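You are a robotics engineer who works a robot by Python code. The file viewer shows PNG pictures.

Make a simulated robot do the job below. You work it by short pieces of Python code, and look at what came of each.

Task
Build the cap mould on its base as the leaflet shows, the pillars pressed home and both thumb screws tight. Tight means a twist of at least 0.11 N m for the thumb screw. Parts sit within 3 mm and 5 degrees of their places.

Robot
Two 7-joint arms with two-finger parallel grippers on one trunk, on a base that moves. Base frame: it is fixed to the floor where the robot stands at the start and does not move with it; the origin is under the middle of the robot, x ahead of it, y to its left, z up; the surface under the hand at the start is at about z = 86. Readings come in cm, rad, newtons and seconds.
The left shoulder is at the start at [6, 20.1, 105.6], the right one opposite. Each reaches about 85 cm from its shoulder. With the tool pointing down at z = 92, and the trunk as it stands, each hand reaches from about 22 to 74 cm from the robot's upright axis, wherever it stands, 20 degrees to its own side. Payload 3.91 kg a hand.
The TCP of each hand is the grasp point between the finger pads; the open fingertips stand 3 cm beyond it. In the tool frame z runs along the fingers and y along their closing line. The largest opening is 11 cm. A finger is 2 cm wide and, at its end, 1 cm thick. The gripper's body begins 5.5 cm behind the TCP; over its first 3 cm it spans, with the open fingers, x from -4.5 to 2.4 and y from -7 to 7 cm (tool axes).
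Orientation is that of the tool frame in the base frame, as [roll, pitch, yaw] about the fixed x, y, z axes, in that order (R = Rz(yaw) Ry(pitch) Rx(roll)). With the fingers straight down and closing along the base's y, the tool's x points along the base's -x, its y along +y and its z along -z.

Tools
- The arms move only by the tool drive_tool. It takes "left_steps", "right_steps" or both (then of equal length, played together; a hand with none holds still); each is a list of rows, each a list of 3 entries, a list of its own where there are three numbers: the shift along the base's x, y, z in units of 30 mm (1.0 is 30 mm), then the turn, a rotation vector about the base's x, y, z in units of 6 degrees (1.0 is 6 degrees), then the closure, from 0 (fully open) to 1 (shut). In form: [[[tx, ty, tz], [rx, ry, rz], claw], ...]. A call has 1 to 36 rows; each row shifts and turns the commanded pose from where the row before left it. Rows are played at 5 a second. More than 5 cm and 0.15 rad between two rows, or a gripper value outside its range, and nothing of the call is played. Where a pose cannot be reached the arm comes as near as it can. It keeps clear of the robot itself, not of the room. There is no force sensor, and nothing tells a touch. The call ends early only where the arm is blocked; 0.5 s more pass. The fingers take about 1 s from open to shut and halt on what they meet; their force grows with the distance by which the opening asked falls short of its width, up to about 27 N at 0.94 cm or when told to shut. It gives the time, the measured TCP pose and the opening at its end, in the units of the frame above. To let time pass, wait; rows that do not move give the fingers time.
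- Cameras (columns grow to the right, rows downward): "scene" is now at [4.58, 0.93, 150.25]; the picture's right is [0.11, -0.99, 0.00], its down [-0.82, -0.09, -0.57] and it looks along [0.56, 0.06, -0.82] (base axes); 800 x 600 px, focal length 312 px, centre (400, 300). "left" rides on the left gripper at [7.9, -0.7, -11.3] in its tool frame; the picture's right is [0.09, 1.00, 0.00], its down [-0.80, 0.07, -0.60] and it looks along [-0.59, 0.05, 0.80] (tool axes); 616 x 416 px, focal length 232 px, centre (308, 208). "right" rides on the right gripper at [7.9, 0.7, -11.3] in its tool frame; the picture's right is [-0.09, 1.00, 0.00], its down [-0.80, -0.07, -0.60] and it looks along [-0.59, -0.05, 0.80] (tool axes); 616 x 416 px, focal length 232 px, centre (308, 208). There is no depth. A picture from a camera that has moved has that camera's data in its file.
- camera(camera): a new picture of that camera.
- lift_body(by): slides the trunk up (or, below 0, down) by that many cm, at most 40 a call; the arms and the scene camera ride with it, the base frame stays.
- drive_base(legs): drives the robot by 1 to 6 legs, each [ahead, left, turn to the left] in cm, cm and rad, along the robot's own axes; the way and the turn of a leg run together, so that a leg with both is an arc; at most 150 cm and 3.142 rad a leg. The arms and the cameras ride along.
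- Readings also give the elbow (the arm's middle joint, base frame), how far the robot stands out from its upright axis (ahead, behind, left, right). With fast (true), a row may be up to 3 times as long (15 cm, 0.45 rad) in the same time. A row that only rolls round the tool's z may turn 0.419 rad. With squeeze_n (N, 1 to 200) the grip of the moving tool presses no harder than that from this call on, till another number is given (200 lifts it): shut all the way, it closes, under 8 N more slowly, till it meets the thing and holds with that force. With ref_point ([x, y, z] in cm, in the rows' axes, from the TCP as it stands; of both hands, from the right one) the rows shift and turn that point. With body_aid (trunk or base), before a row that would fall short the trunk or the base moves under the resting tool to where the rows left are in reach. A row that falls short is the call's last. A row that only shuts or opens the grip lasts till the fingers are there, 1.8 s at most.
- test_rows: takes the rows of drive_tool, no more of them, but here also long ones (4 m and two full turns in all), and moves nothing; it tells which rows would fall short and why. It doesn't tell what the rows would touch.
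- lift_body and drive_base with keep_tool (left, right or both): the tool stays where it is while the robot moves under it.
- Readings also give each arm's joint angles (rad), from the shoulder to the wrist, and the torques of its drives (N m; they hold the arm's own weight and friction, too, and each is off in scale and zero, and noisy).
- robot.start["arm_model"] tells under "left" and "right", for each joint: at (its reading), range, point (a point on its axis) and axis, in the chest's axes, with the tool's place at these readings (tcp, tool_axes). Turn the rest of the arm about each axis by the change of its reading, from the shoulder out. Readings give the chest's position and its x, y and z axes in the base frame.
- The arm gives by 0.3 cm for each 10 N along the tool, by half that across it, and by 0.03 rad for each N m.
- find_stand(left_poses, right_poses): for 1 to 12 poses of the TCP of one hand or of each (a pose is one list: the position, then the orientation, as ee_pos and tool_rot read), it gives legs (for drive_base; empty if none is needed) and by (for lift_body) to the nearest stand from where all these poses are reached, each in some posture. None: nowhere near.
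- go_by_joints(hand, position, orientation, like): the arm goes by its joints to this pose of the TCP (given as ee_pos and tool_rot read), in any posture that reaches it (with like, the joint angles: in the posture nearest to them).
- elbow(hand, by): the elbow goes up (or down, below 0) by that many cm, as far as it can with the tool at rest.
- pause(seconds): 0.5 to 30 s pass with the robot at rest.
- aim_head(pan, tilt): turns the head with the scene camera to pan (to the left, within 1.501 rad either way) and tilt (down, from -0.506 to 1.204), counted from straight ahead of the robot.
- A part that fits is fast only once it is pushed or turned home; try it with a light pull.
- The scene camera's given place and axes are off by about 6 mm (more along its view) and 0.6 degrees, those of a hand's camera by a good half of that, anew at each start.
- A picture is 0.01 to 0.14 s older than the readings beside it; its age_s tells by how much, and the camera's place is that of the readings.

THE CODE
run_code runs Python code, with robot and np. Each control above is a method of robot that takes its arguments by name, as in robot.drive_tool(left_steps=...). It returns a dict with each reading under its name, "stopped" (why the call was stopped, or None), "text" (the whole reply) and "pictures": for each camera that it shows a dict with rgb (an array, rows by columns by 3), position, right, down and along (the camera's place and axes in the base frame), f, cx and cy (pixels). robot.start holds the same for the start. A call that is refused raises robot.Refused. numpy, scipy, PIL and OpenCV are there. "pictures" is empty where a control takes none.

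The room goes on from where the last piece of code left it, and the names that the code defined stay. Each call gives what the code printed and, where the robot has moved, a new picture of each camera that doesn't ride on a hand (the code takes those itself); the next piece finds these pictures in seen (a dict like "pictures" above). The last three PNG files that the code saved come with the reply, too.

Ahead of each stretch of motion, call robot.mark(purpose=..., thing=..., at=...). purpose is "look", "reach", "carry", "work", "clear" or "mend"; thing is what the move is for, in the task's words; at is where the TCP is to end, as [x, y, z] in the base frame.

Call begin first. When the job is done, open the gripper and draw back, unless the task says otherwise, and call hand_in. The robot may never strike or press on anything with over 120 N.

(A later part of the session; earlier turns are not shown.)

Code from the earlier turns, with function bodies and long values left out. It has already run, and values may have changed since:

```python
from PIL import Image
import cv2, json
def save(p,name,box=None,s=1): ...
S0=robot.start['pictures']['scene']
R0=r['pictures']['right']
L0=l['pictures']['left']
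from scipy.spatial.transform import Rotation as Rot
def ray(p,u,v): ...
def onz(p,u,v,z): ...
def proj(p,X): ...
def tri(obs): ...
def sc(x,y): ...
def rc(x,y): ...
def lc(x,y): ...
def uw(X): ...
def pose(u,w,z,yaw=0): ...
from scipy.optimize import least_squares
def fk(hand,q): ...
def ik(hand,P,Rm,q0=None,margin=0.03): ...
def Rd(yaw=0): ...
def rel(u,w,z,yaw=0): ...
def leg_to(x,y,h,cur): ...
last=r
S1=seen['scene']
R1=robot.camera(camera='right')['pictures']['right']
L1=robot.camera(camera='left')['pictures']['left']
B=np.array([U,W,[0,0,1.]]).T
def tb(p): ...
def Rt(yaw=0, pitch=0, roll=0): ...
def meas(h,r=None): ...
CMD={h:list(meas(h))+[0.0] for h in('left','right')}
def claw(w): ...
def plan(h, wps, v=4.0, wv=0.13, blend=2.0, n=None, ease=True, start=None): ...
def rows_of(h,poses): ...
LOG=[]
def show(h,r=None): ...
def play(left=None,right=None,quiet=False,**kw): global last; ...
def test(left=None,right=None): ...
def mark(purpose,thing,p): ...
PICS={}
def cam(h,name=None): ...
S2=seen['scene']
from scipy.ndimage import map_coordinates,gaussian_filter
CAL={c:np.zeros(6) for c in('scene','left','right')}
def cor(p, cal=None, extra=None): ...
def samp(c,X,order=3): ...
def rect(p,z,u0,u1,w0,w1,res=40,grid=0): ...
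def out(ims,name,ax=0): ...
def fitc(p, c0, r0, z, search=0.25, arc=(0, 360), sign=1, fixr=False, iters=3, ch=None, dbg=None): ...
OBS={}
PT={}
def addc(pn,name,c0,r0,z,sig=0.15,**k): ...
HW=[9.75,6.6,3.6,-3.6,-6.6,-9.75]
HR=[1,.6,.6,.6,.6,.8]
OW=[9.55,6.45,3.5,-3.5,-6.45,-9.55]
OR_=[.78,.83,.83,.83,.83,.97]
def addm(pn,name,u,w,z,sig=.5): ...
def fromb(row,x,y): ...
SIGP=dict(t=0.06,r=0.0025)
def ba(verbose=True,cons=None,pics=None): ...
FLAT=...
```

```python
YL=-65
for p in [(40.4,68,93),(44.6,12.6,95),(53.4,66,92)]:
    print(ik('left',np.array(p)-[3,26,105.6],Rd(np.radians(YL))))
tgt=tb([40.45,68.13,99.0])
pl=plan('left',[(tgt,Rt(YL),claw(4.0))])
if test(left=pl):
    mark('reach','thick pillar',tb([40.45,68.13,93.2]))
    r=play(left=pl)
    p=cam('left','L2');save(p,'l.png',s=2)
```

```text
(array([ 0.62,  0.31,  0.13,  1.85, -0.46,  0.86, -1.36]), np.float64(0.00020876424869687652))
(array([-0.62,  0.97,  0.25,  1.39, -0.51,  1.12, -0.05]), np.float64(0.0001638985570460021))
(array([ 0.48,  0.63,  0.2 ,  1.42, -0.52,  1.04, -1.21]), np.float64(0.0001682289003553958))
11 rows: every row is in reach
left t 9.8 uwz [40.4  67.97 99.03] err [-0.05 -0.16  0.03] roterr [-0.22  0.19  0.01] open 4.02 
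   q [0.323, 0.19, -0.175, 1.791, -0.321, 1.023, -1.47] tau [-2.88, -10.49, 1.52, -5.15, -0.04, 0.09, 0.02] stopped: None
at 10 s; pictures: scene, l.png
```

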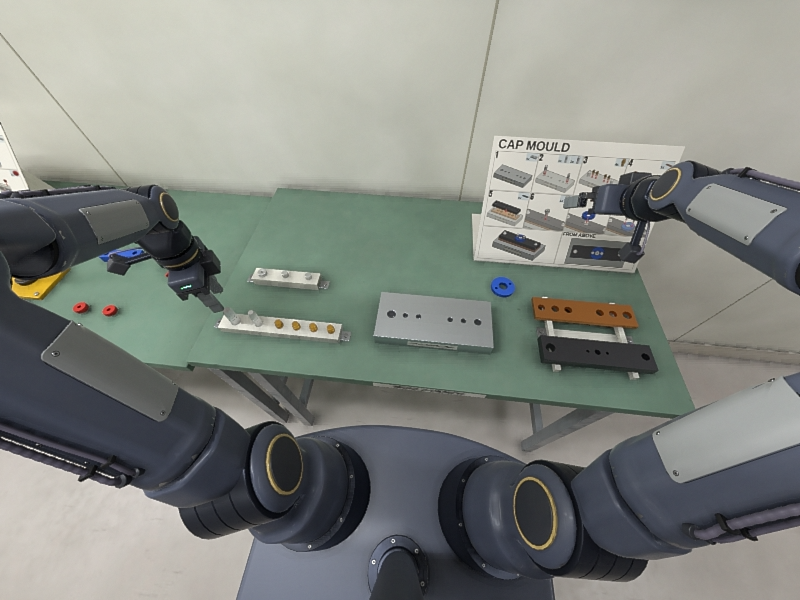

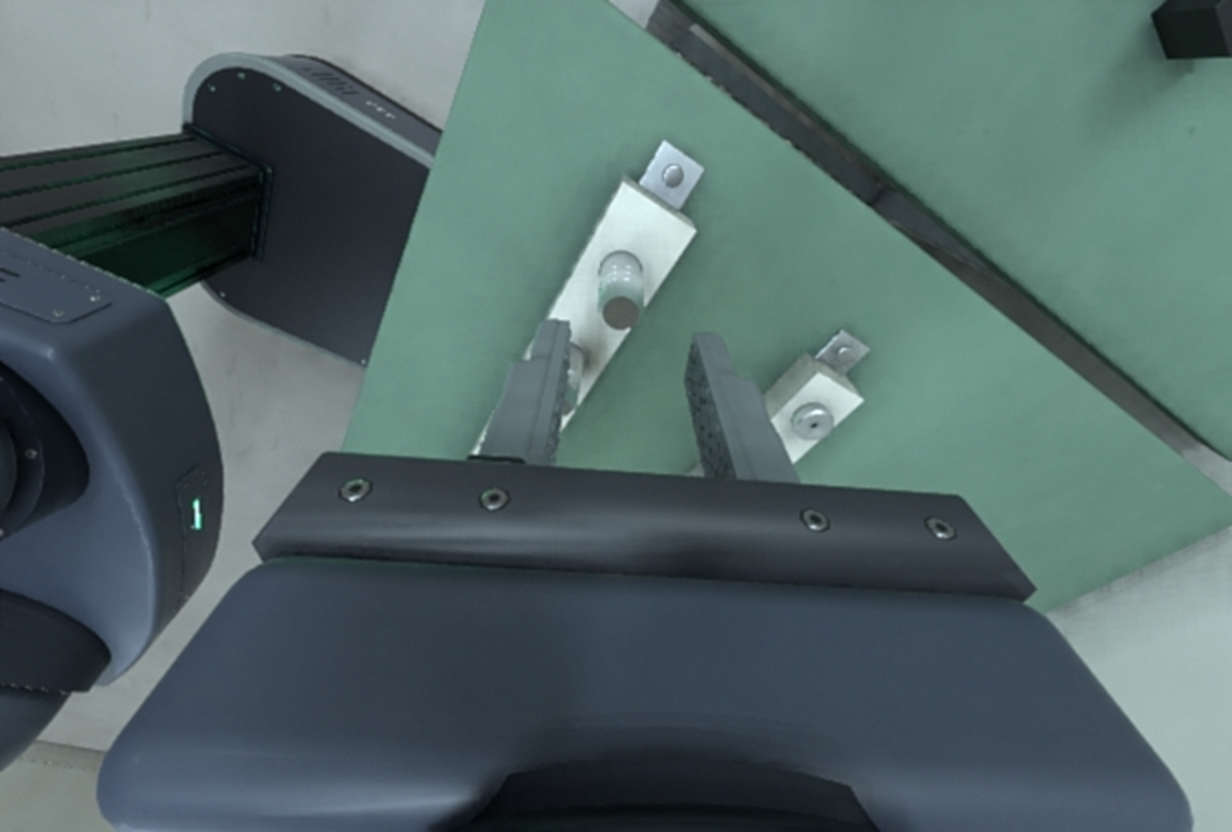

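```python
def view(p,box,s=6,pts=(),circ=(),lines=(),name=None,grid=True):
    c=cor(p);im=np.array(Image.fromarray(p['rgb']).crop(box).resize((int((box[2]-box[0])*s),int((box[3]-box[1])*s)),Image.BICUBIC))
    T=lambda X:((proj(c,X)-box[:2])*s-.5)
    for X in pts:
        x,y=np.round(T(np.array(X))).astype(int);cv2.drawMarker(im,(int(x),int(y)),(255,0,0),cv2.MARKER_CROSS,9,1)
    for ci in circ:
        X,r=ci[:2];a=np.linspace(0,2*np.pi,48,endpoint=False);ax=ci[3] if len(ci)>3 else np.eye(3)
        for q in T(np.array(X)+r*(np.outer(np.cos(a),ax[:,0])+np.outer(np.sin(a),ax[:,1]))): cv2.circle(im,(int(round(q[0])),int(round(q[1]))),1,ci[2] if len(ci)>2 else (255,0,0),-1)
    for a,b in lines:
        for q in T(np.linspace(a,b,25)): cv2.circle(im,(int(round(q[0])),int(round(q[1]))),1,(255,0,255),-1)
    if grid:
        for x in range(-(-box[0]//10)*10,box[2],10): X=int((x-box[0])*s);cv2.line(im,(X,0),(X,8),(255,255,0),1);cv2.putText(im,str(x),(X-12,20),0,.4,(255,255,0),1)
        for y in range(-(-box[1]//10)*10,box[3],10): Y=int((y-box[1])*s);cv2.line(im,(0,Y),(8,Y),(255,255,0),1);cv2.putText(im,str(y),(10,Y+4),0,.4,(255,255,0),1)
    if name: Image.fromarray(im).save(name)
    return im
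def tool(p,x):  # tool coords -> table frame, with the picture's pose correction
    e=p.get('extra',np.zeros(6));cp=B.T@np.array(p['position']);X=B.T@(p['tcp']+p['R']@np.array(x,float))
    return cp+e[:3]+Rot.from_rotvec(e[3:]).apply(X-cp)
p=PICS['L2'];h=p['open']/2
view(p,(250,60,450,250),6,pts=[PT['rFL'],PT['rBL']]+[tool(p,[sx,sy*h,3]) for sx in(-1,1) for sy in(-1,1)],circ=[(PT['p0'],.75),(PT['p0']*[1,1,0]+[0,0,87.87],1.)],name='a.png')
addc('L2','p0',PT['p0'],.75,92.71,sign=0,search=.35)
```

```text
L2 p0 [40.29 68.02 92.71] d=1.484 res 0.006
at 10 s; pictures: a.png
```

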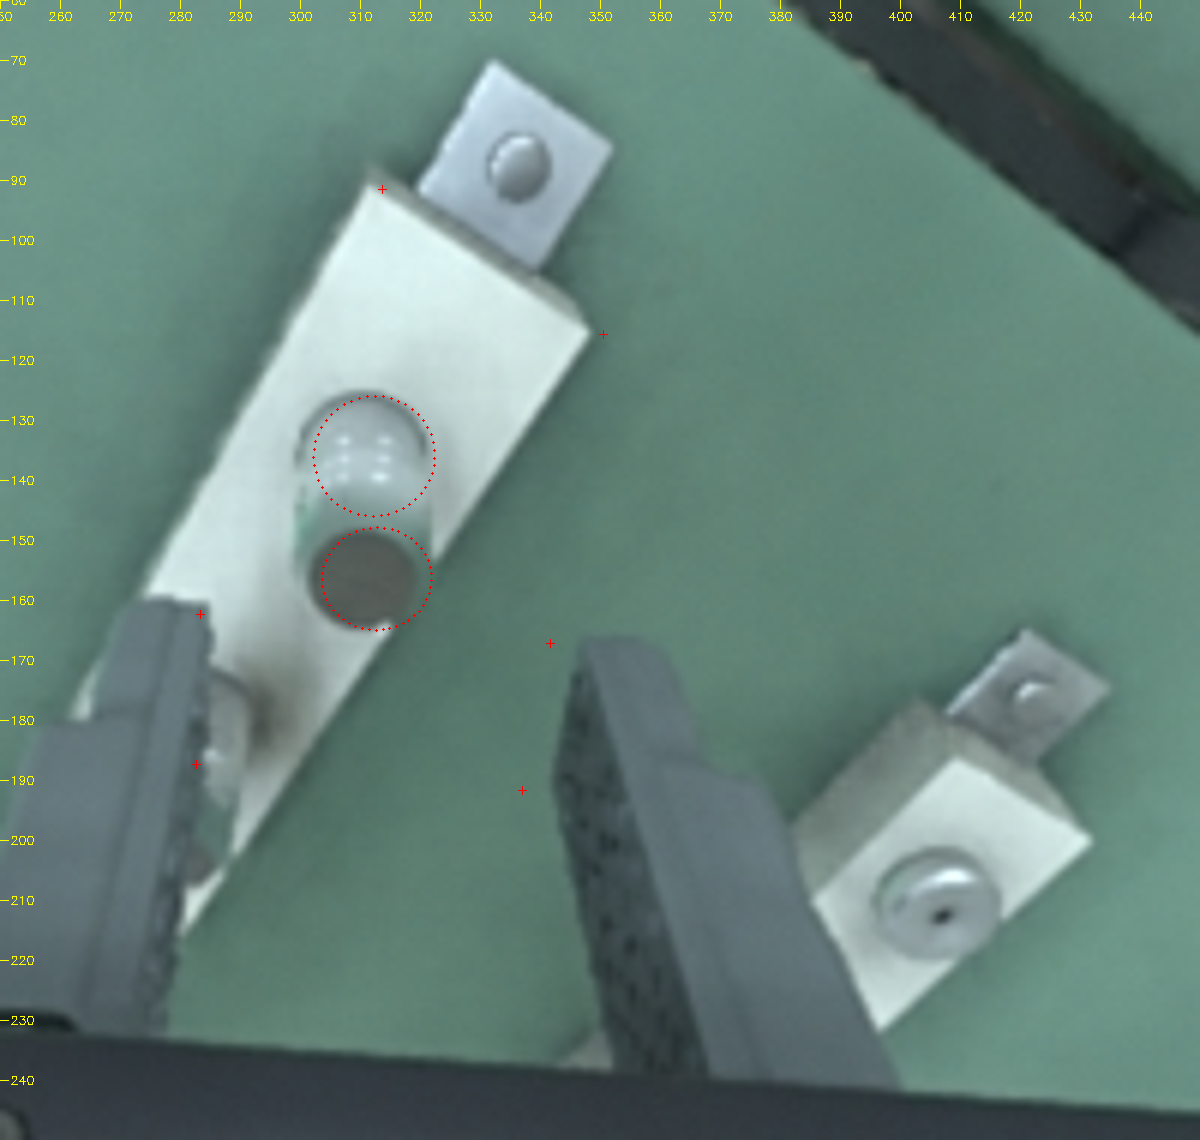

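```python
def fv(p,xs,s=10,y0=148,y1=208):
    h=p['open']/2
    return np.concatenate([view(p,(x,y0,x+60,y1),s,pts=[tool(p,[sx,sy*h,3]) for sx in(-1,1) for sy in(-1,1)]) for x in xs],1)
for n in('L0','L1'): PICS[n]['open']=10.96
PICS['L0']['tcp'],PICS['L0']['R']=meas('left',robot.start)
PICS['R0']['tcp'],PICS['R0']['R']=meas('right',robot.start);PICS['R0']['open']=11
PICS['L1']['tcp'],PICS['L1']['R']=np.array([43.22, 53.56, 115.7]),Rot.from_euler('xyz',[-3.139, 0.0, 2.884]).as_matrix()
PICS['R1']['tcp'],PICS['R1']['R']=np.array([46.94, 21.22, 112.77]),Rot.from_euler('xyz',[-3.14, -0.002, 2.886]).as_matrix();PICS['R1']['open']=11
for n in('L0','L1','L2','R0','R1','R2'):
    p=PICS[n];print(n,p['R'].T@(p['position']-p['tcp']),np.round(p['R'].T@np.array([p['right'],p['down'],p['along']]).T,4).T.ravel().tolist(),p['f'])
out([fv(PICS['L0'],(185,380)),fv(PICS['L2'],(245,330))],'a.png')
out([fv(PICS['R2'],(185,380)),fv(PICS['R1'],(185,380))],'b.png')
```

```text
L0 [  7.81  -0.67 -11.27] [0.0892, 0.9959, -0.0019, -0.8, 0.0705, -0.5959, -0.5934, 0.0547, 0.8031] 231.6
L1 [  7.82  -0.73 -11.37] [0.0904, 0.9959, -0.0004, -0.8017, 0.0725, -0.5933, -0.5909, 0.0539, 0.805] 231.6
L2 [  8.08  -0.73 -11.48] [0.0909, 0.9959, 0.0013, -0.8017, 0.0739, -0.5931, -0.5909, 0.0527, 0.805] 231.6
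R0 [  7.81   0.63 -11.26] [-0.0867, 0.9962, -0.001, -0.801, -0.0702, -0.5948, -0.5924, -0.0508, 0.8039] 231.6
R1 [  7.83   0.61 -11.43] [-0.0883, 0.9961, -0.0016, -0.8, -0.0719, -0.5958, -0.5935, -0.0514, 0.8031] 231.6
R2 [  7.78   0.76 -11.32] [-0.0884, 0.9961, -0.0003, -0.8006, -0.0712, -0.595, -0.5927, -0.0525, 0.8037] 231.6
at 10 s; pictures: a.png, b.png
```

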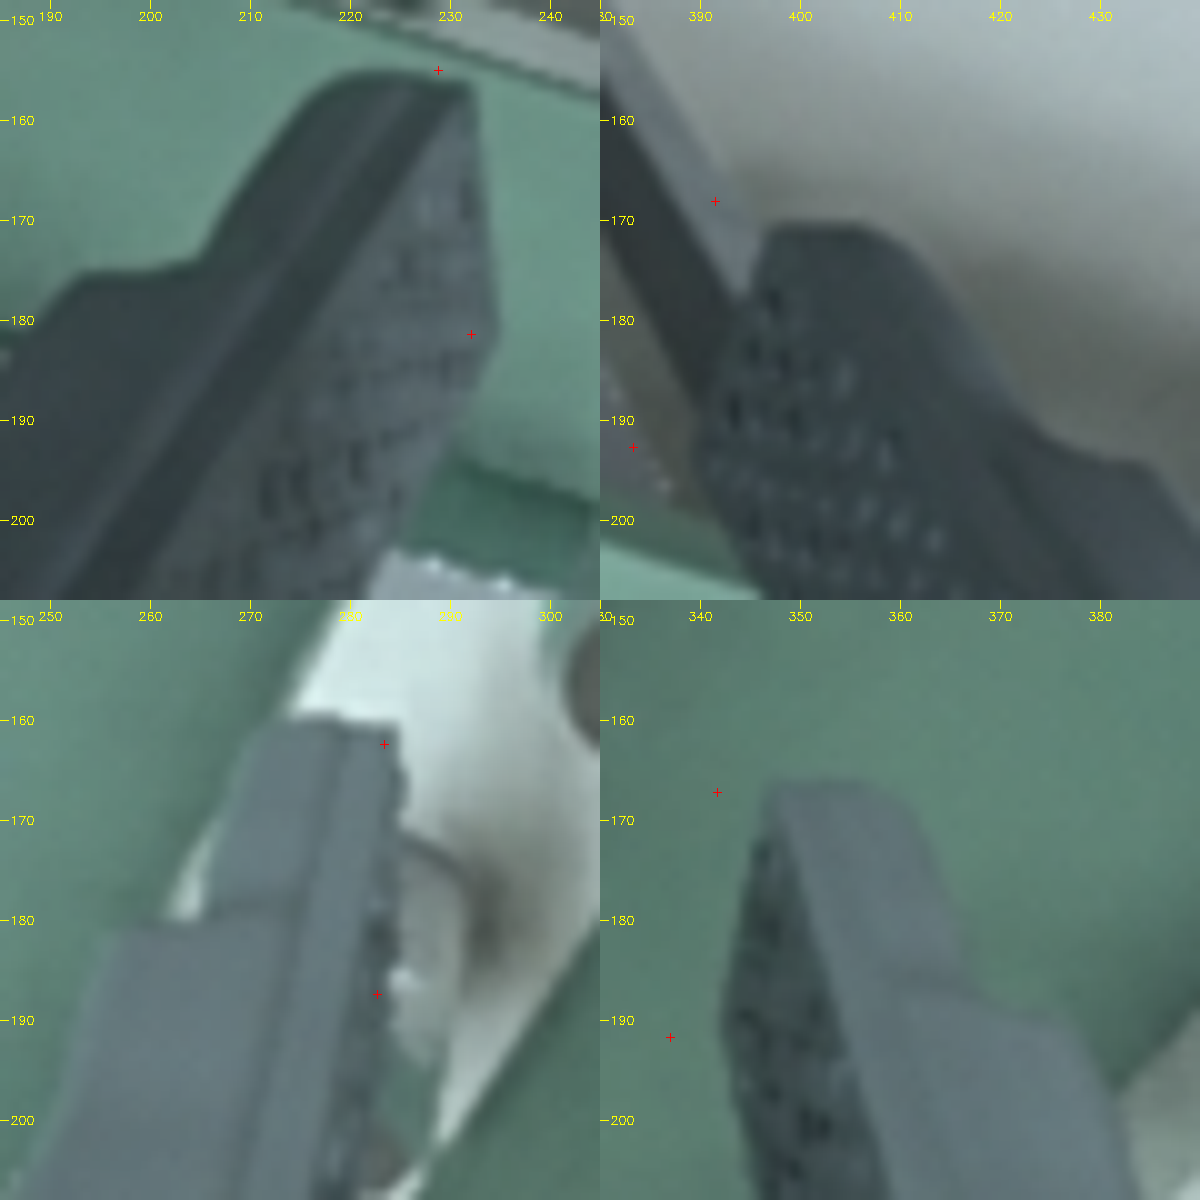

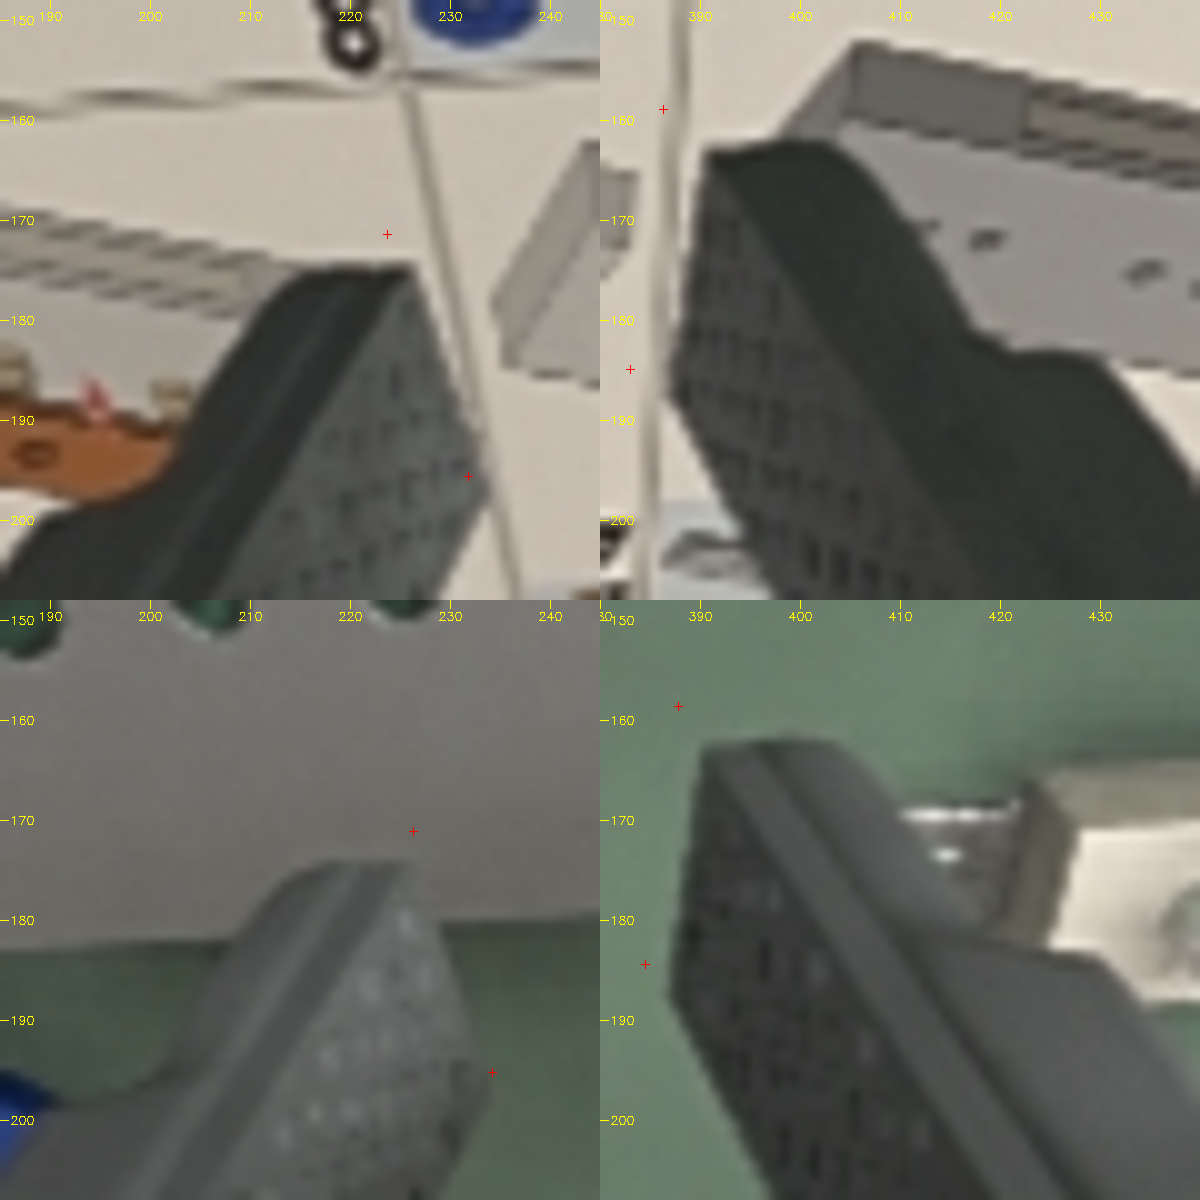

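```python
for p in (S1,S2,seen['scene']): print(p['position'],p['along'].tolist(),p['right'].tolist())
for i in range(2):
    r=robot.camera(camera='left');print(r.keys(),r['pictures']['left']['position'],r['pictures']['left']['along'].tolist())
p=cam('right');print(p['position'],PICS['R2']['position'],p['along'].tolist(),PICS['R2']['along'].tolist())
print(LOG[0]['right_ee_pos'],LOG[1]['right_ee_pos'],LOG[0]['right_tool_rot'],LOG[1]['right_tool_rot'])
print(LOG[0]['left_ee_pos'],LOG[0]['left_tool_rot'])
print(LOG[1]['text'])
```

```text
[ 14.08  24.2  150.25] [0.5594, -0.0846, -0.8245] [-0.1481, -0.989, 0.001]
[ 14.03  24.03 150.25] [0.5597, -0.0837, -0.8245] [-0.148, -0.989, -0.0001]
[ 14.12  24.03 150.25] [0.5592, -0.0837, -0.8248] [-0.148, -0.989, 0.0]
dict_keys(['stopped', 'text', 'taken', 'pictures']) [ 53.88  63.63 110.5 ] [0.1573, -0.5733, -0.8041]
dict_keys(['stopped', 'text', 'taken', 'pictures']) [ 53.88  63.63 110.5 ] [0.1573, -0.5733, -0.8041]
[ 44.11 -19.32 112.41] [ 44.09 -19.33 112.42] [0.9497, -0.2968, -0.1004] [0.9498, -0.2966, -0.0998]
[57.09, -23.44, 110.59] [57.1, -23.44, 110.57] [-3.135, 0.835, 2.897] [-3.135, 0.835, 2.897]
[43.18, 53.38, 115.86] [-3.139, 0.0, 2.885]
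time_s: 9.8
left_ee_pos: [56.04, 55.79, 99.03]
left_tool_rot: [-3.137, 0.002, 1.756]
left_opening: 4.02
left_joint angles: [0.323, 0.19, -0.175, 1.791, -0.321, 1.023, -1.47]
left_joint torques: [-2.88, -10.49, 1.52, -5.15, -0.04, 0.09, 0.02]
left_elbow: [29.58, 53.88, 135.89]
right_ee_pos: [57.1, -23.44, 110.57]
right_tool_rot: [-3.135, 0.835, 2.897]
right_opening: 11.0
right_joint angles: [-0.003, 0.244, -0.225, 1.667, -0.089, 0.351, -0.284]
right_joint torques: [-3.27, -9.39, 2.03, -6.83, 0.13, -0.85, -0.19]
right_elbow: [15.03, -9.65, 136.25]
left joints allow a turn about the tool's z of: [1.571, -5.585]
trunk travel left (down, up): [-50.0, 9.0]
robot x, y, heading: [9.26, 24.35, -0.255]
stands out: [61.2, 28.7, 51.7, 41.2]
chest position: [9.56, 24.4, 105.63]
chest axes: [[0.9675, -0.2527, -0.0015], [0.2527, 0.9675, -0.0002], [0.0015, -0.0002, 1.0]]
head pan, tilt: [0.106, 0.969]
at 10 s; pictures: none, as the robot has not moved
```

```python
def nomM(h):
    s=1 if h=='left' else -1
    a=np.array([-0.5923,s*0.0529,0.8040]);a/=np.linalg.norm(a);r=np.array([s*0.0890,0.9960,0]);r-=a*(r@a);r/=np.linalg.norm(r)
    return np.array([7.87,-s*0.70,-11.32]),np.array([r,np.cross(a,r),a]).T
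MN=[]
def fix(p):
    h=p['cam'];t,M=nomM(h);Mc=np.array([p['right'],p['down'],p['along']]).T;u_,_,vt=np.linalg.svd(Mc);Mc=u_@vt
    R=Mc@M.T;tcp=np.array(p['position'])-R@t
    MN.append((h,R.T@(p['tcp']-tcp),Rot.from_matrix(R.T@p['R']).as_rotvec()))
    p['tcp'],p['R']=tcp,R
for n in('L0','L1','L2','R0','R1','R2'): fix(PICS[n])
def cam(h,name=None):
    r=robot.camera(camera=h);p=dict(r['pictures'][h]);p['cam']=h
    if h!='scene':
        p['tcp'],p['R']=meas(h);p['open']=last[h+'_opening'];fix(p)
        print(name,'TCP',uw(p['tcp']),'minus cmd',uw(p['tcp']-CMD[h][0]),'rot',uw(np.degrees(Rot.from_matrix(p['R']@CMD[h][1].T).as_rotvec())))
    if name: PICS[name]=p
    return p
def toolcam(h,cal=None):
    cal=CAL[h] if cal is None else cal;t,M=nomM(h);M2=M@Rot.from_rotvec(cal[3:]).as_matrix()
    return dict(position=t+M@cal[:3],right=M2[:,0],down=M2[:,1],along=M2[:,2],f=231.6,cx=308,cy=208)
FING=[('left',10.96,1,-1,(232.3,156.6)),('left',10.96,-1,-1,(234.9,181.5)),('left',10.96,1,1,(396.6,170.6)),('left',10.96,-1,1,(389.0,193.5)),
('left',4.02,1,-1,(284.8,160.6)),('left',4.02,1,1,(346.6,166.2)),('left',4.02,-1,1,(342.1,190)),
('right',11,1,-1,(226.4,174.4)),('right',11,-1,-1,(233.7,197.5)),('right',11,1,1,(390.3,163.1)),('right',11,-1,1,(386.6,187.4))]
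SCR=dict(left=np.array([(355.5,490),(494,498.5),(815,520),(940,528)])/2,right=np.array([(324,544),(448,538),(762,522),(898,515)])/2)
GG=np.array([1.,3.,0.,2.4,-5.8,5.5,3.])
SIGP=dict(t=0.015,r=0.0005)
def ba(verbose=True,cons=None,pics=None):
    global GG
    obs={k:v for k,v in OBS.items() if pics is None or k[0] in pics}
    pns=sorted({k[0] for k in obs});pts=sorted({k[1] for k in obs});cams=['scene','left','right']
    x0=np.r_[np.concatenate([CAL[c] for c in cams]),np.concatenate([PICS[n].get('extra',np.zeros(6)) for n in pns]),np.concatenate([PT[k] for k in pts]),GG]
    P0=np.concatenate([PT[k] for k in pts])
    by={n:[k for k in obs if k[0]==n] for n in pns};pi={k:i for i,k in enumerate(pts)}
    def f(x):
        cal=x[:18].reshape(3,6);ex=x[18:18+6*len(pns)].reshape(-1,6);P=x[18+6*len(pns):-7].reshape(-1,3);g=x[-7:]
        r=[cal[0]/[.3,.3,.5,.006,.006,.006],cal[1]/[.17,.17,.28,.0035,.0035,.0035],cal[2]/[.17,.17,.28,.0035,.0035,.0035],(ex/([SIGP['t']]*3+[SIGP['r']]*3)).ravel(),(P.ravel()-P0)/20]
        r.append((g-[1,3,0,2.4,-5.8,5.5,3])/[.1,.1,.1,.3,1,2,2])
        tc={h:toolcam(h,cal[cams.index(h)]) for h in('left','right')}
        r.append(np.concatenate([(proj(tc[h],[sx*g[0],sy*(o/2+g[2]),g[1]])-uv)/.5 for h,o,sx,sy,uv in FING]))
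        for h in tc: r.append(((proj(tc[h],[[g[3],y,g[4]] for y in(-g[5],-g[6],g[6],g[5])])-SCR[h])/.6).ravel())
        for i,n in enumerate(pns):
            c=cor(PICS[n],cal[cams.index(PICS[n]['cam'])],ex[i])
            r.append(((proj(c,P[[pi[k[1]] for k in by[n]]])-np.array([obs[k][0] for k in by[n]]))/np.array([obs[k][1] for k in by[n]])[:,None]).ravel())
        D={k:P[i] for k,i in pi.items()}
        for gr in FLAT:
            z=np.array([D[k][2] for k in gr if k in D])
            if len(z)>1: r.append((z-z.mean())/.01)
        if cons: r.append(np.array(cons(D)))
        return np.concatenate(r)
    s=least_squares(f,x0,loss='soft_l1',f_scale=2.,x_scale='jac',max_nfev=25);x=s.x;GG=x[-7:]
    cov=np.linalg.pinv(s.jac.T@s.jac);sd=np.sqrt(np.diag(cov))
    for i,c in enumerate(cams): CAL[c]=x[6*i:6*i+6]
    for i,n in enumerate(pns): PICS[n]['extra']=x[18+6*i:24+6*i]
    o=18+6*len(pns)
    for i,k in enumerate(pts): PT[k]=x[o+3*i:o+3*i+3]
    if verbose:
        print('GG',GG,'finger res',np.round([proj(toolcam(h),[sx*GG[0],sy*(o_/2+GG[2]),GG[1]])-uv for h,o_,sx,sy,uv in FING],1).tolist())
        for i,c in enumerate(cams): print(c,CAL[c][:3],np.degrees(CAL[c][3:]),'sd',sd[6*i:6*i+3],np.degrees(sd[6*i+3:6*i+6]))
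        for n in pns:
            e=np.array([proj(cor(PICS[n]),PT[k[1]])-obs[k][0] for k in by[n]]);print(' ',n,PICS[n]['extra'][:3],np.degrees(PICS[n]['extra'][3:]),'rms px %.2f max %.2f'%(np.sqrt((e**2).mean()),np.abs(e).max()))
        for i,k in enumerate(pts):
            if verbose is True or k[0] in verbose: print(k,PT[k],sd[o+3*i:o+3*i+3])
OBS[('L2','rFL')]=(np.array([311.7,90.3]),.5);OBS[('L2','rBL')]=(np.array([348.6,115.2]),.4)
addc('R1','p0',PT['p0'],.75,92.71,sign=0,search=.25,sig=.3);addc('R1','p1',PT['p1'],.55,92.71,sign=0,search=.25,sig=.3)
FLAT.append(['p0','p1'])
ba()
```

```text
R1 p0 [40.47 68.16 92.71] d=1.517 res 0.008
R1 p1 [40.42 62.63 92.71] d=1.175 res 0.027
GG [ 0.95  3.01  0.09  2.36 -6.44  4.55  2.5 ] finger res [[-0.1, -0.1], [0.1, 0.0], [0.1, -0.3], [-0.4, 0.1], [-0.1, 0.3], [0.1, -0.1], [-0.3, -0.1], [0.1, 0.4], [0.2, 0.0], [0.1, -0.1], [0.3, -0.0]]
scene [ 0.31  0.08 -0.49] [-0.23  0.12  0.19] sd [0.1  0.19 0.12] [0.16 0.08 0.06]
left [-0.41  0.15  0.06] [ 0.3  -0.13 -0.09] sd [0.02 0.06 0.1 ] [0.09 0.05 0.06]
right [-0.01 -0.23 -0.1 ] [ 0.17  0.09 -0.51] sd [0.02 0.06 0.1 ] [0.11 0.06 0.05]
  L0 [-0.   -0.01  0.  ] [-0.02 -0.   -0.02] rms px 0.10 max 0.16
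  L1 [-0.01  0.01 -0.  ] [0.01 0.02 0.02] rms px 0.27 max 0.88
  L2 [ 0.02 -0.01  0.  ] [-0.01 -0.02  0.  ] rms px 0.25 max 0.54
  R0 [ 0.02 -0.    0.  ] [ 0.01 -0.04 -0.02] rms px 0.12 max 0.46
  R1 [-0.03  0.01 -0.01] [-0.01  0.07  0.03] rms px 0.11 max 0.38
  S0 [-0.  0. -0.] [ 0.01  0.01 -0.01] rms px 0.07 max 0.18
  S1 [ 0. -0. -0.] [-0.  0. -0.] rms px 0.04 max 0.09
  S2 [ 0. -0.  0.] [-0.01 -0.01  0.01] rms px 0.09 max 0.34
g0 [40.   57.4  89.56] [0.07 0.07 0.14]
g1 [39.97 53.4  89.56] [0.07 0.06 0.14]
g2 [39.92 49.41 89.56] [0.08 0.08 0.14]
g3 [39.89 45.4  89.56] [0.08 0.07 0.14]
h0 [44.68 32.1  89.41] [0.05 0.03 0.11]
h1 [44.64 28.91 89.41] [0.05 0.03 0.11]
h2 [44.61 25.89 89.41] [0.05 0.03 0.11]
h3 [44.52 18.68 89.41] [0.05 0.04 0.11]
h4 [44.48 15.69 89.41] [0.05 0.04 0.11]
h5 [44.45 12.48 89.41] [0.05 0.04 0.11]
k0 [39.77 -2.9  89.22] [0.08 0.06 0.13]
k1 [ 39.71 -10.74  89.22] [0.08 0.07 0.13]
k2 [ 39.67 -12.73  89.22] [0.08 0.07 0.13]
k3 [ 39.65 -14.73  89.22] [0.08 0.08 0.13]
k4 [ 39.57 -22.55  89.22] [0.09 0.09 0.13]
o0 [50.83 -3.07 88.15] [0.08 0.06 0.13]
o1 [50.8  -6.28 88.15] [0.08 0.06 0.13]
o2 [50.77 -9.29 88.15] [0.09 0.07 0.13]
o3 [ 50.67 -16.51  88.15] [0.09 0.08 0.13]
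o4 [ 50.64 -19.5   88.15] [0.09 0.08 0.13]
o5 [ 50.6  -22.7   88.15] [0.09 0.09 0.13]
p0 [40.08 67.95 92.78] [0.03 0.04 0.11]
p1 [40.08 62.43 92.78] [0.05 0.05 0.11]
rBL [42.15 71.47 87.86] [0.05 0.05 0.12]
rBR [41.82 43.33 87.86] [0.06 0.05 0.12]
rFL [38.11 71.52 87.86] [0.05 0.05 0.12]
rFR [37.83 43.37 87.86] [0.06 0.05 0.12]
at 10 s; pictures: none, as the robot has not moved
```

```python
def rebase(h,p):
    # take the true TCP (from the camera pose) as the commanded pose's place
    CMD[h][0]=p['tcp'].copy();CMD[h][1]=p['R'].copy()
print(uw(PICS['L2']['tcp']-CMD['left'][0]),uw(np.degrees(Rot.from_matrix(PICS['L2']['R']@CMD['left'][1].T).as_rotvec())))
print([(m[0],m[1].round(2).tolist(),np.degrees(m[2]).round(2).tolist()) for m in MN])
rebase('left',PICS['L2'])
tgt=tb([40.08,67.95,93.4])
mark('reach','thick pillar',tgt)
r=play(left=plan('left',[(tgt,Rt(YL),claw(3.4))],v=2))
p=cam('left','L3');h=p['open']/2
view(p,(240,90,400,250),7,pts=[PT['rFL'],PT['rBL']]+[tool(p,[sx*GG[0],sy*(h+GG[2]),3]) for sx in(-1,1) for sy in(-1,1)],circ=[(PT['p0'],.75),(PT['p0']*[1,1,0]+[0,0,87.86],1.)],name='a.png')
```

```text
[-0.17  0.04  0.18] [-0.16  0.31  0.12]
[('left', [0.07, -0.06, -0.04], [0.12, 0.08, 0.01]), ('left', [0.03, 0.02, 0.04], [0.01, -0.1, 0.08]), ('left', [-0.23, 0.03, 0.15], [-0.09, -0.1, 0.11]), ('right', [0.06, 0.04, -0.05], [0.05, 0.01, 0.13]), ('right', [0.05, 0.07, 0.12], [0.08, 0.09, 0.04]), ('right', [0.1, -0.07, 0.0], [0.01, 0.03, 0.03])]
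left t 11.8 uwz [40.15 67.73 93.26] err [ 0.07 -0.22 -0.14] roterr [ 0.42 -0.35  0.18] open 3.88 
   q [0.356, 0.283, -0.192, 1.88, -0.342, 0.82, -1.454] tau [-3.06, -11.44, 1.37, -4.55, -0.05, 0.1, -0.04] stopped: None
L3 TCP [40.09 67.68 93.22] minus cmd [ 0.01 -0.27 -0.18] rot [ 0.28 -0.29 -0.07]
at 12 s; pictures: scene, a.png
```

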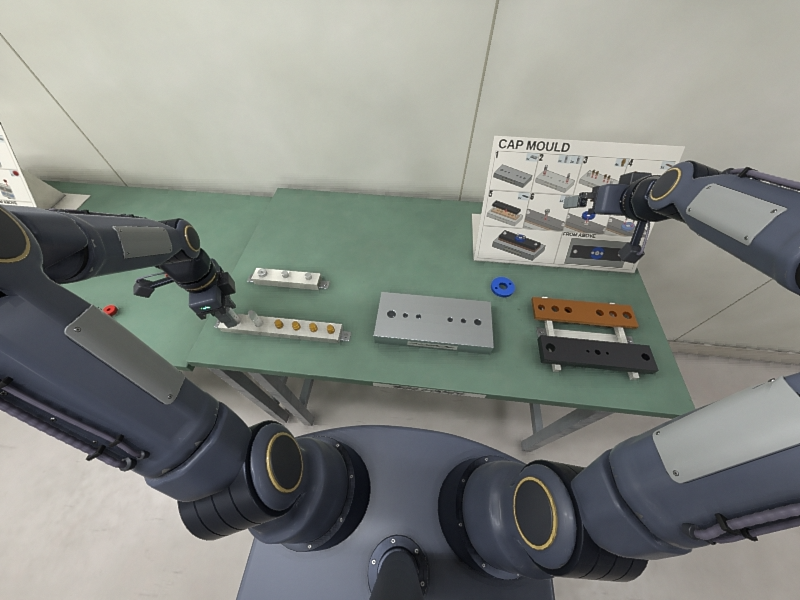

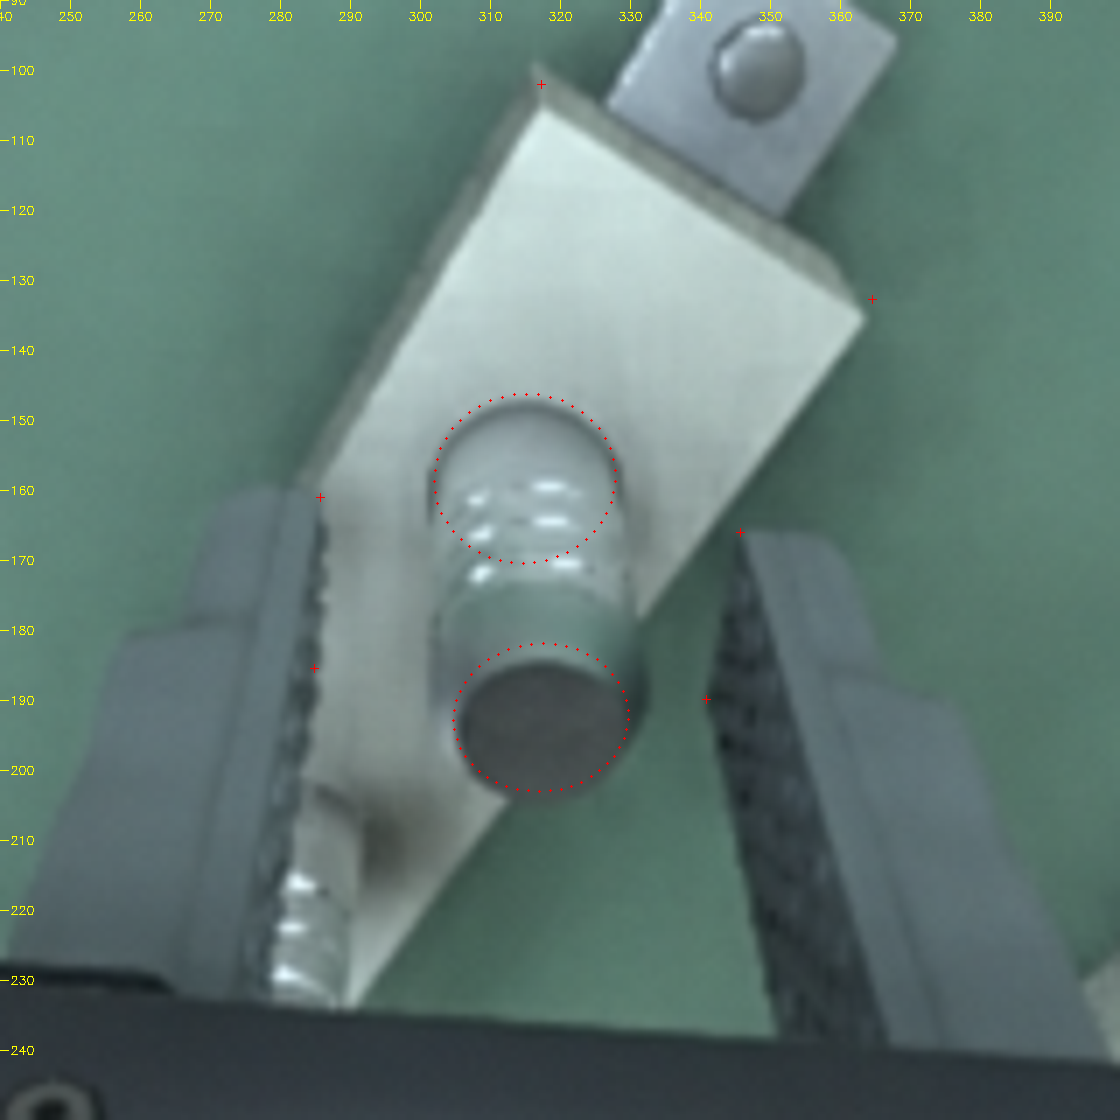

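```python
p=cam('left','L3b');print(p['age_s'],PICS['L3']['age_s'],PICS['L2']['age_s'],p['position'],PICS['L3']['position'])
for n in('L3','L3b'):
    f=fitc(PICS[n],PT['p0'],.75,92.78,sign=1,search=.3,arc=(20,200));print(f['c'],f['r'],f['uv'])
h=p['open']/2
view(p,(240,90,400,250),7,pts=[PT['rFL'],PT['rBL']]+[tool(p,[sx*GG[0],sy*(h+GG[2]),3]) for sx in(-1,1) for sy in(-1,1)],circ=[(PT['p0'],.75),(PT['p0']*[1,1,0]+[0,0,87.86],1.)],name='a.png')
print(last['text'])
```

```text
L3b TCP [40.09 67.68 93.22] minus cmd [ 0.01 -0.27 -0.18] rot [ 0.28 -0.29 -0.07]
0.053 0.053 0.022 [ 53.47  63.15 104.55] [ 53.47  63.15 104.55]
[40.21 67.78 92.78] 0.7935642204004356 [317.77 195.76]
[40.2  67.79 92.78] 0.7870559155554957 [317.67 195.69]
time_s: 11.8
left_ee_pos: [55.73, 55.62, 93.26]
left_tool_rot: [3.133, -0.004, 1.759]
left_opening: 3.88
left_joint angles: [0.356, 0.283, -0.192, 1.88, -0.342, 0.82, -1.454]
left_joint torques: [-3.06, -11.44, 1.37, -4.55, -0.05, 0.1, -0.04]
left_elbow: [32.2, 54.1, 135.07]
right_ee_pos: [57.1, -23.44, 110.57]
right_tool_rot: [-3.135, 0.835, 2.897]
right_opening: 11.0
right_joint angles: [-0.005, 0.244, -0.225, 1.669, -0.089, 0.351, -0.284]
right_joint torques: [-3.26, -9.09, 2.1, -6.83, 0.13, -0.87, -0.18]
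right_elbow: [15.03, -9.65, 136.25]
left joints allow a turn about the tool's z of: [1.745, -5.585]
trunk travel left (down, up): [-50.0, 9.0]
robot x, y, heading: [9.26, 24.35, -0.255]
stands out: [61.2, 28.7, 51.2, 41.2]
chest position: [9.57, 24.4, 105.63]
chest axes: [[0.9675, -0.2528, -0.0016], [0.2528, 0.9675, -0.0002], [0.0016, -0.0002, 1.0]]
head pan, tilt: [0.106, 0.969]
at 12 s; pictures: a.png
```

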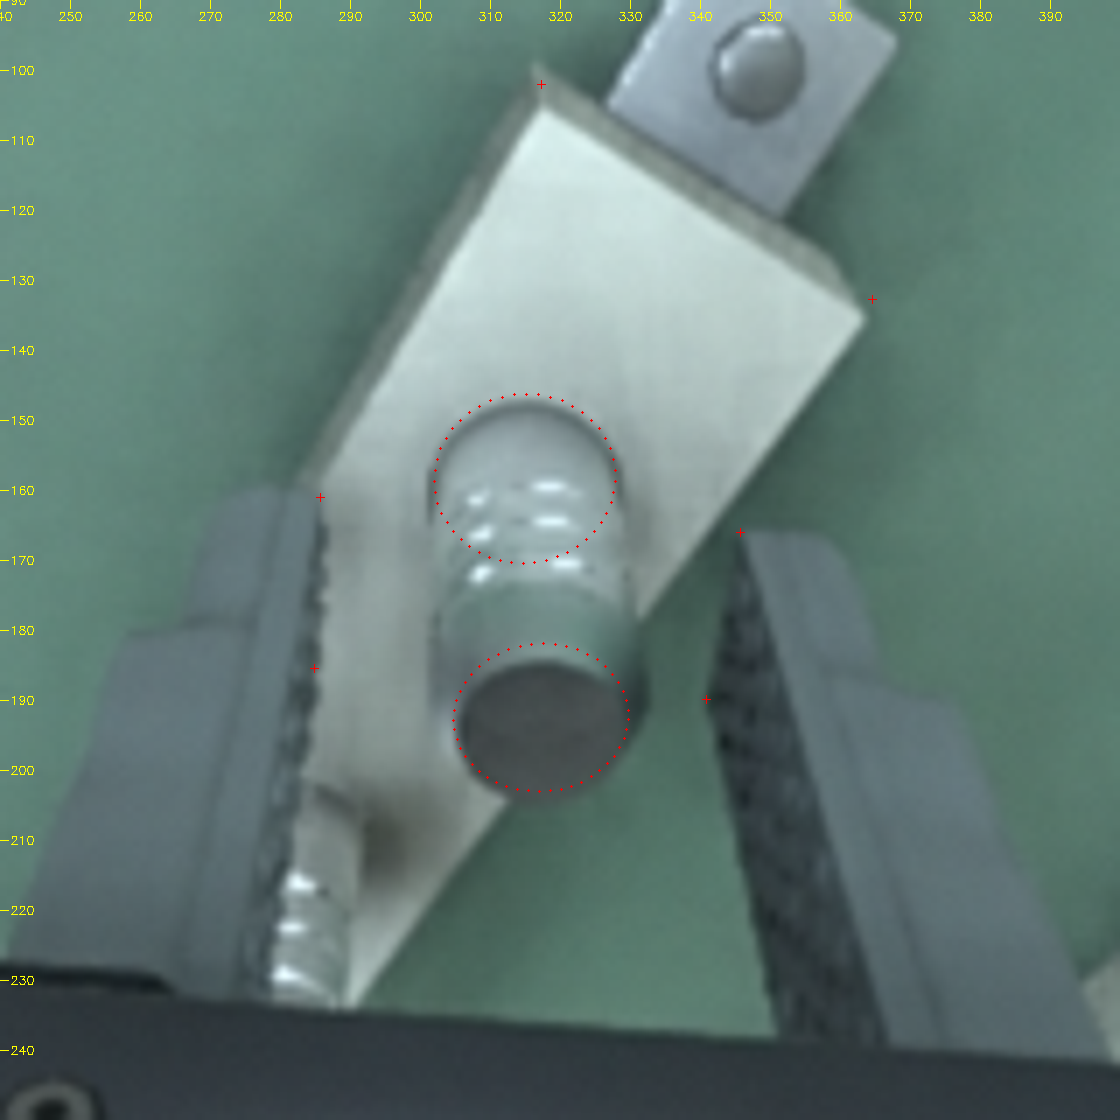

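```python
def setpose(p,tcp,R):
    t,M=nomM(p['cam']);p['tcp'],p['R']=tcp,R;p['position']=tcp+R@t;Mc=R@M;p['right'],p['down'],p['along']=Mc.T
for n,m in zip(('L0','L1','L2','R0','R1','R2','L3','L3b'),MN):
    p=PICS[n];setpose(p,p['tcp']+p['R']@m[1]*.5,p['R']@Rot.from_rotvec(m[2]*.5).as_matrix())
_fix=fix
def fix(p):
    _fix(p);m=MN[-1];setpose(p,p['tcp']+p['R']@m[1]*.5,p['R']@Rot.from_rotvec(m[2]*.5).as_matrix())
SIGP=dict(t=0.055,r=0.001)
OBS[('L3','rFL')]=(np.array([317.6,105.0]),.4);OBS[('L3','rBL')]=(np.array([363.9,135.3]),.4)
addc('L3','p0',[40.15,67.83],.74,92.78,sign=0,search=.1,sig=.25,fixr=True)
addc('L3','b0',[40.15,67.83],1.03,87.86,sign=1,search=.15,sig=.3,arc=(20,200),fixr=True)
addc('L2','b0',[40.08,67.95],1.03,87.86,sign=1,search=.2,sig=.3,arc=(20,200),fixr=True)
FLAT[3].append('b0')
for n in('L2','L3'): print(n)
OBS[('L2','rv')]=(np.array([336.6,87.8]),.4);OBS[('L3','rv')]=(np.array([348.3,99.9]),.4);OBS[('L1','rv')]=(proj(cor(PICS['L1']),[39.3,72.4,88.4]),3);PT['rv']=np.array([40.1,72.7,86.2])
del OBS[('L1','rv')]
ba('prbh')
def intool(p,X):
    e=p.get('extra',np.zeros(6));o=tool(p,[0,0,0]);R=Rot.from_rotvec(e[3:]).as_matrix()@B.T@p['R'];return (np.array(X)-o)@R
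p=PICS['L3'];print('tcp',tool(p,[0,0,0]),'pillar top in tool',intool(p,PT['p0']),'foot',intool(p,PT['b0']))
view(p,(240,90,400,250),7,pts=[PT['rFL'],PT['rBL']],circ=[(PT['p0'],.75),(PT['b0'],1.03)],name='a.png');
```

```text
L3 p0 [40.2  67.84 92.78] d=1.480 res 0.008
L3 b0 [40.17 67.9  87.86] d=2.060 res 0.015
L2 b0 [40.11 67.94 87.86] d=2.060 res 0.014
L2
L3
GG [ 0.95  2.99  0.08  2.33 -6.38  4.59  2.52] finger res [[-0.0, -0.1], [0.1, 0.0], [0.2, -0.3], [-0.4, 0.1], [0.1, 0.3], [0.2, -0.1], [-0.3, -0.1], [0.0, 0.3], [0.2, -0.0], [0.1, -0.2], [0.3, -0.1]]
scene [ 0.21  0.12 -0.39] [-0.16  0.2   0.21] sd [0.13 0.2  0.14] [0.17 0.1  0.08]
left [-0.43  0.12  0.08] [ 0.16 -0.09 -0.11] sd [0.02 0.06 0.1 ] [0.11 0.07 0.07]
right [-0.   -0.27 -0.08] [-0.    0.06 -0.49] sd [0.02 0.06 0.1 ] [0.12 0.07 0.07]
  L0 [-0.01 -0.   -0.  ] [ 0.    0.01 -0.01] rms px 0.09 max 0.15
  L1 [-0.03 -0.    0.  ] [-0.01  0.02  0.01] rms px 0.14 max 0.32
  L2 [ 0.06 -0.02 -0.  ] [-0.01 -0.02  0.  ] rms px 0.14 max 0.38
  L3 [-0.01  0.01  0.01] [ 0.01  0.   -0.  ] rms px 0.07 max 0.17
  R0 [ 0.04  0.   -0.03] [ 0.   -0.02 -0.  ] rms px 0.09 max 0.24
  R1 [-0.04  0.02  0.02] [-0.03  0.02  0.01] rms px 0.06 max 0.20
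  S0 [-0.01  0.01  0.  ] [ 0.02  0.01 -0.01] rms px 0.06 max 0.16
  S1 [ 0.   -0.01 -0.01] [-0.    0.   -0.01] rms px 0.04 max 0.08
  S2 [-0.   -0.01  0.01] [-0.02 -0.    0.01] rms px 0.08 max 0.21
b0 [40.15 67.91 87.9 ] [0.05 0.05 0.12]
h0 [44.71 32.09 89.46] [0.06 0.04 0.12]
h1 [44.68 28.91 89.46] [0.06 0.04 0.12]
h2 [44.65 25.89 89.46] [0.06 0.05 0.12]
h3 [44.55 18.69 89.46] [0.07 0.05 0.12]
h4 [44.51 15.7  89.46] [0.07 0.06 0.12]
h5 [44.47 12.5  89.46] [0.07 0.06 0.12]
p0 [40.17 67.86 92.8 ] [0.05 0.05 0.11]
p1 [40.14 62.36 92.8 ] [0.06 0.05 0.11]
rBL [42.23 71.34 87.9 ] [0.06 0.05 0.12]
rBR [41.89 43.31 87.9 ] [0.07 0.06 0.12]
rFL [38.22 71.4  87.9 ] [0.05 0.05 0.12]
rFR [37.89 43.35 87.9 ] [0.07 0.05 0.12]
rv [40.29 72.53 85.99] [0.16 0.08 0.71]
tcp [40.11 67.72 93.24] pillar top in tool [0.1  0.11 0.45] foot [0.14 0.08 5.34]
at 12 s; pictures: a.png
```

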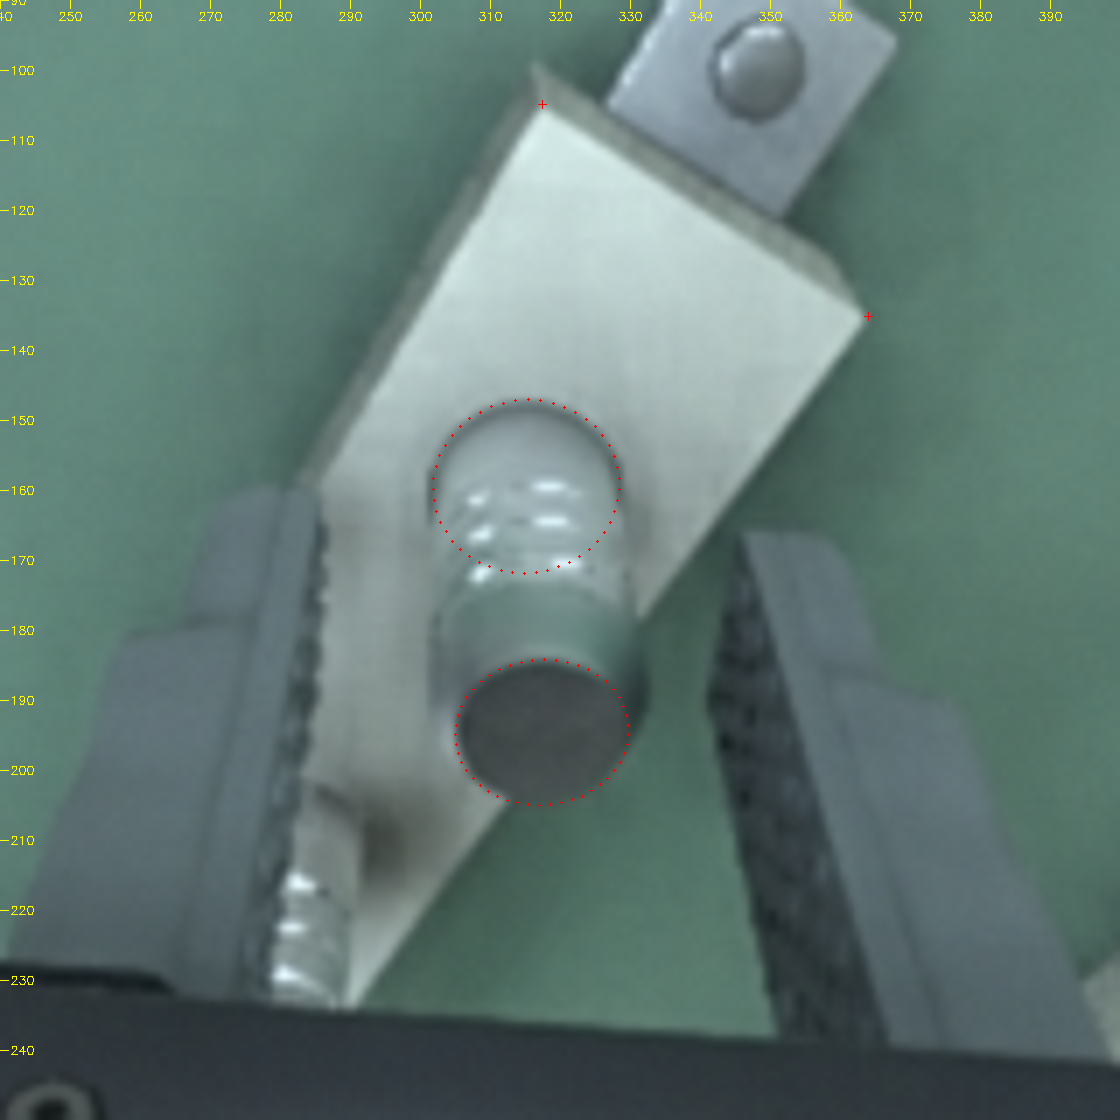

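```python
_plan=plan
def plan(h,wps,**k):
    # as before, but the grip changes in one step at the start of its segment
    o=_plan(h,wps,**k);res=[];cs=[(k.get('start') or CMD[h])[2]]
    for w_ in wps: cs.append(cs[-1] if w_[2] is None else w_[2])
    j=0;prev=cs[0]
    tv=[c for i,c in enumerate(cs) if i==0 or c!=cs[i-1]]
    for p,R,c in o:
        if j+1<len(tv) and abs(c-tv[j])>1e-9: j+=1
        res.append((p,R,tv[j]))
    return res
def nudge(h,d=(0,0,0),rot=(0,0,0),c=None):
    P,R,c0=CMD[h];return (P+tb(d),Rot.from_rotvec(np.radians(tb(rot))).as_matrix()@R,c0 if c is None else c)
a=nudge('left',(0.05,0.16,0),(-0.3,0.3,0))
mark('reach','thick pillar',a[0])
r=play(left=[a,(a[0],a[1],1.0)])
p=cam('left','L4')
f=fitc(p,PT['p0'],.74,92.8,sign=0,search=.15,fixr=True);print('top in tool',intool(p,f['c']),f['uv'])
view(p,(240,90,400,250),7,pts=[PT['rFL'],PT['rBL']],circ=[(f['c'],.74),(PT['b0'],1.03)],name='a.png');
assert 1.6<p['open']<2.2
P=uw(CMD['left'][0]);hov=tb([PT['h0'][0],PT['h0'][1],98.4])
pl=plan('left',[(tb(P+[0,0,8.3]),None,None),(tb([44.7,33,101.2]),None,None),(hov,None,None)],v=3.6,blend=1.8)
if test(left=pl):
    mark('carry','thick pillar',tb([PT['h0'][0],PT['h0'][1],94.5]))
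    r=play(left=pl);p=cam('left','L5');save(p,'l.png',s=2)
```

```text
left t 12.5 uwz [40.23 67.95 93.42] err [ 0.1  -0.16  0.02] roterr [ 0.11 -0.03  0.07] open 1.93 
   q [0.365, 0.291, -0.19, 1.861, -0.326, 0.841, -1.471] tau [-2.88, -10.28, 1.48, -4.08, -0.13, -0.16, 0.06] stopped: None
L4 TCP [40.19 67.94 93.38] minus cmd [ 0.06 -0.17 -0.02] rot [ 0.07 -0.07  0.03]
top in tool [-0.05  0.03  0.58] [315.77 195.71]
15 rows: every row is in reach
left t 16.6 uwz [44.79 31.95 98.39] err [ 0.08 -0.14 -0.01] roterr [ 0.11 -0.03  0.07] open 1.92 
   q [-0.346, 0.531, 0.147, 1.799, -0.447, 1.03, -0.377] tau [-4.31, -11.95, 2.58, -4.94, -0.04, 0.02, -0.03] stopped: None
L5 TCP [44.84 31.97 98.33] minus cmd [ 0.12 -0.12 -0.07] rot [ 0.14 -0.1   0.06]
at 17 s; pictures: scene, a.png, l.png
```

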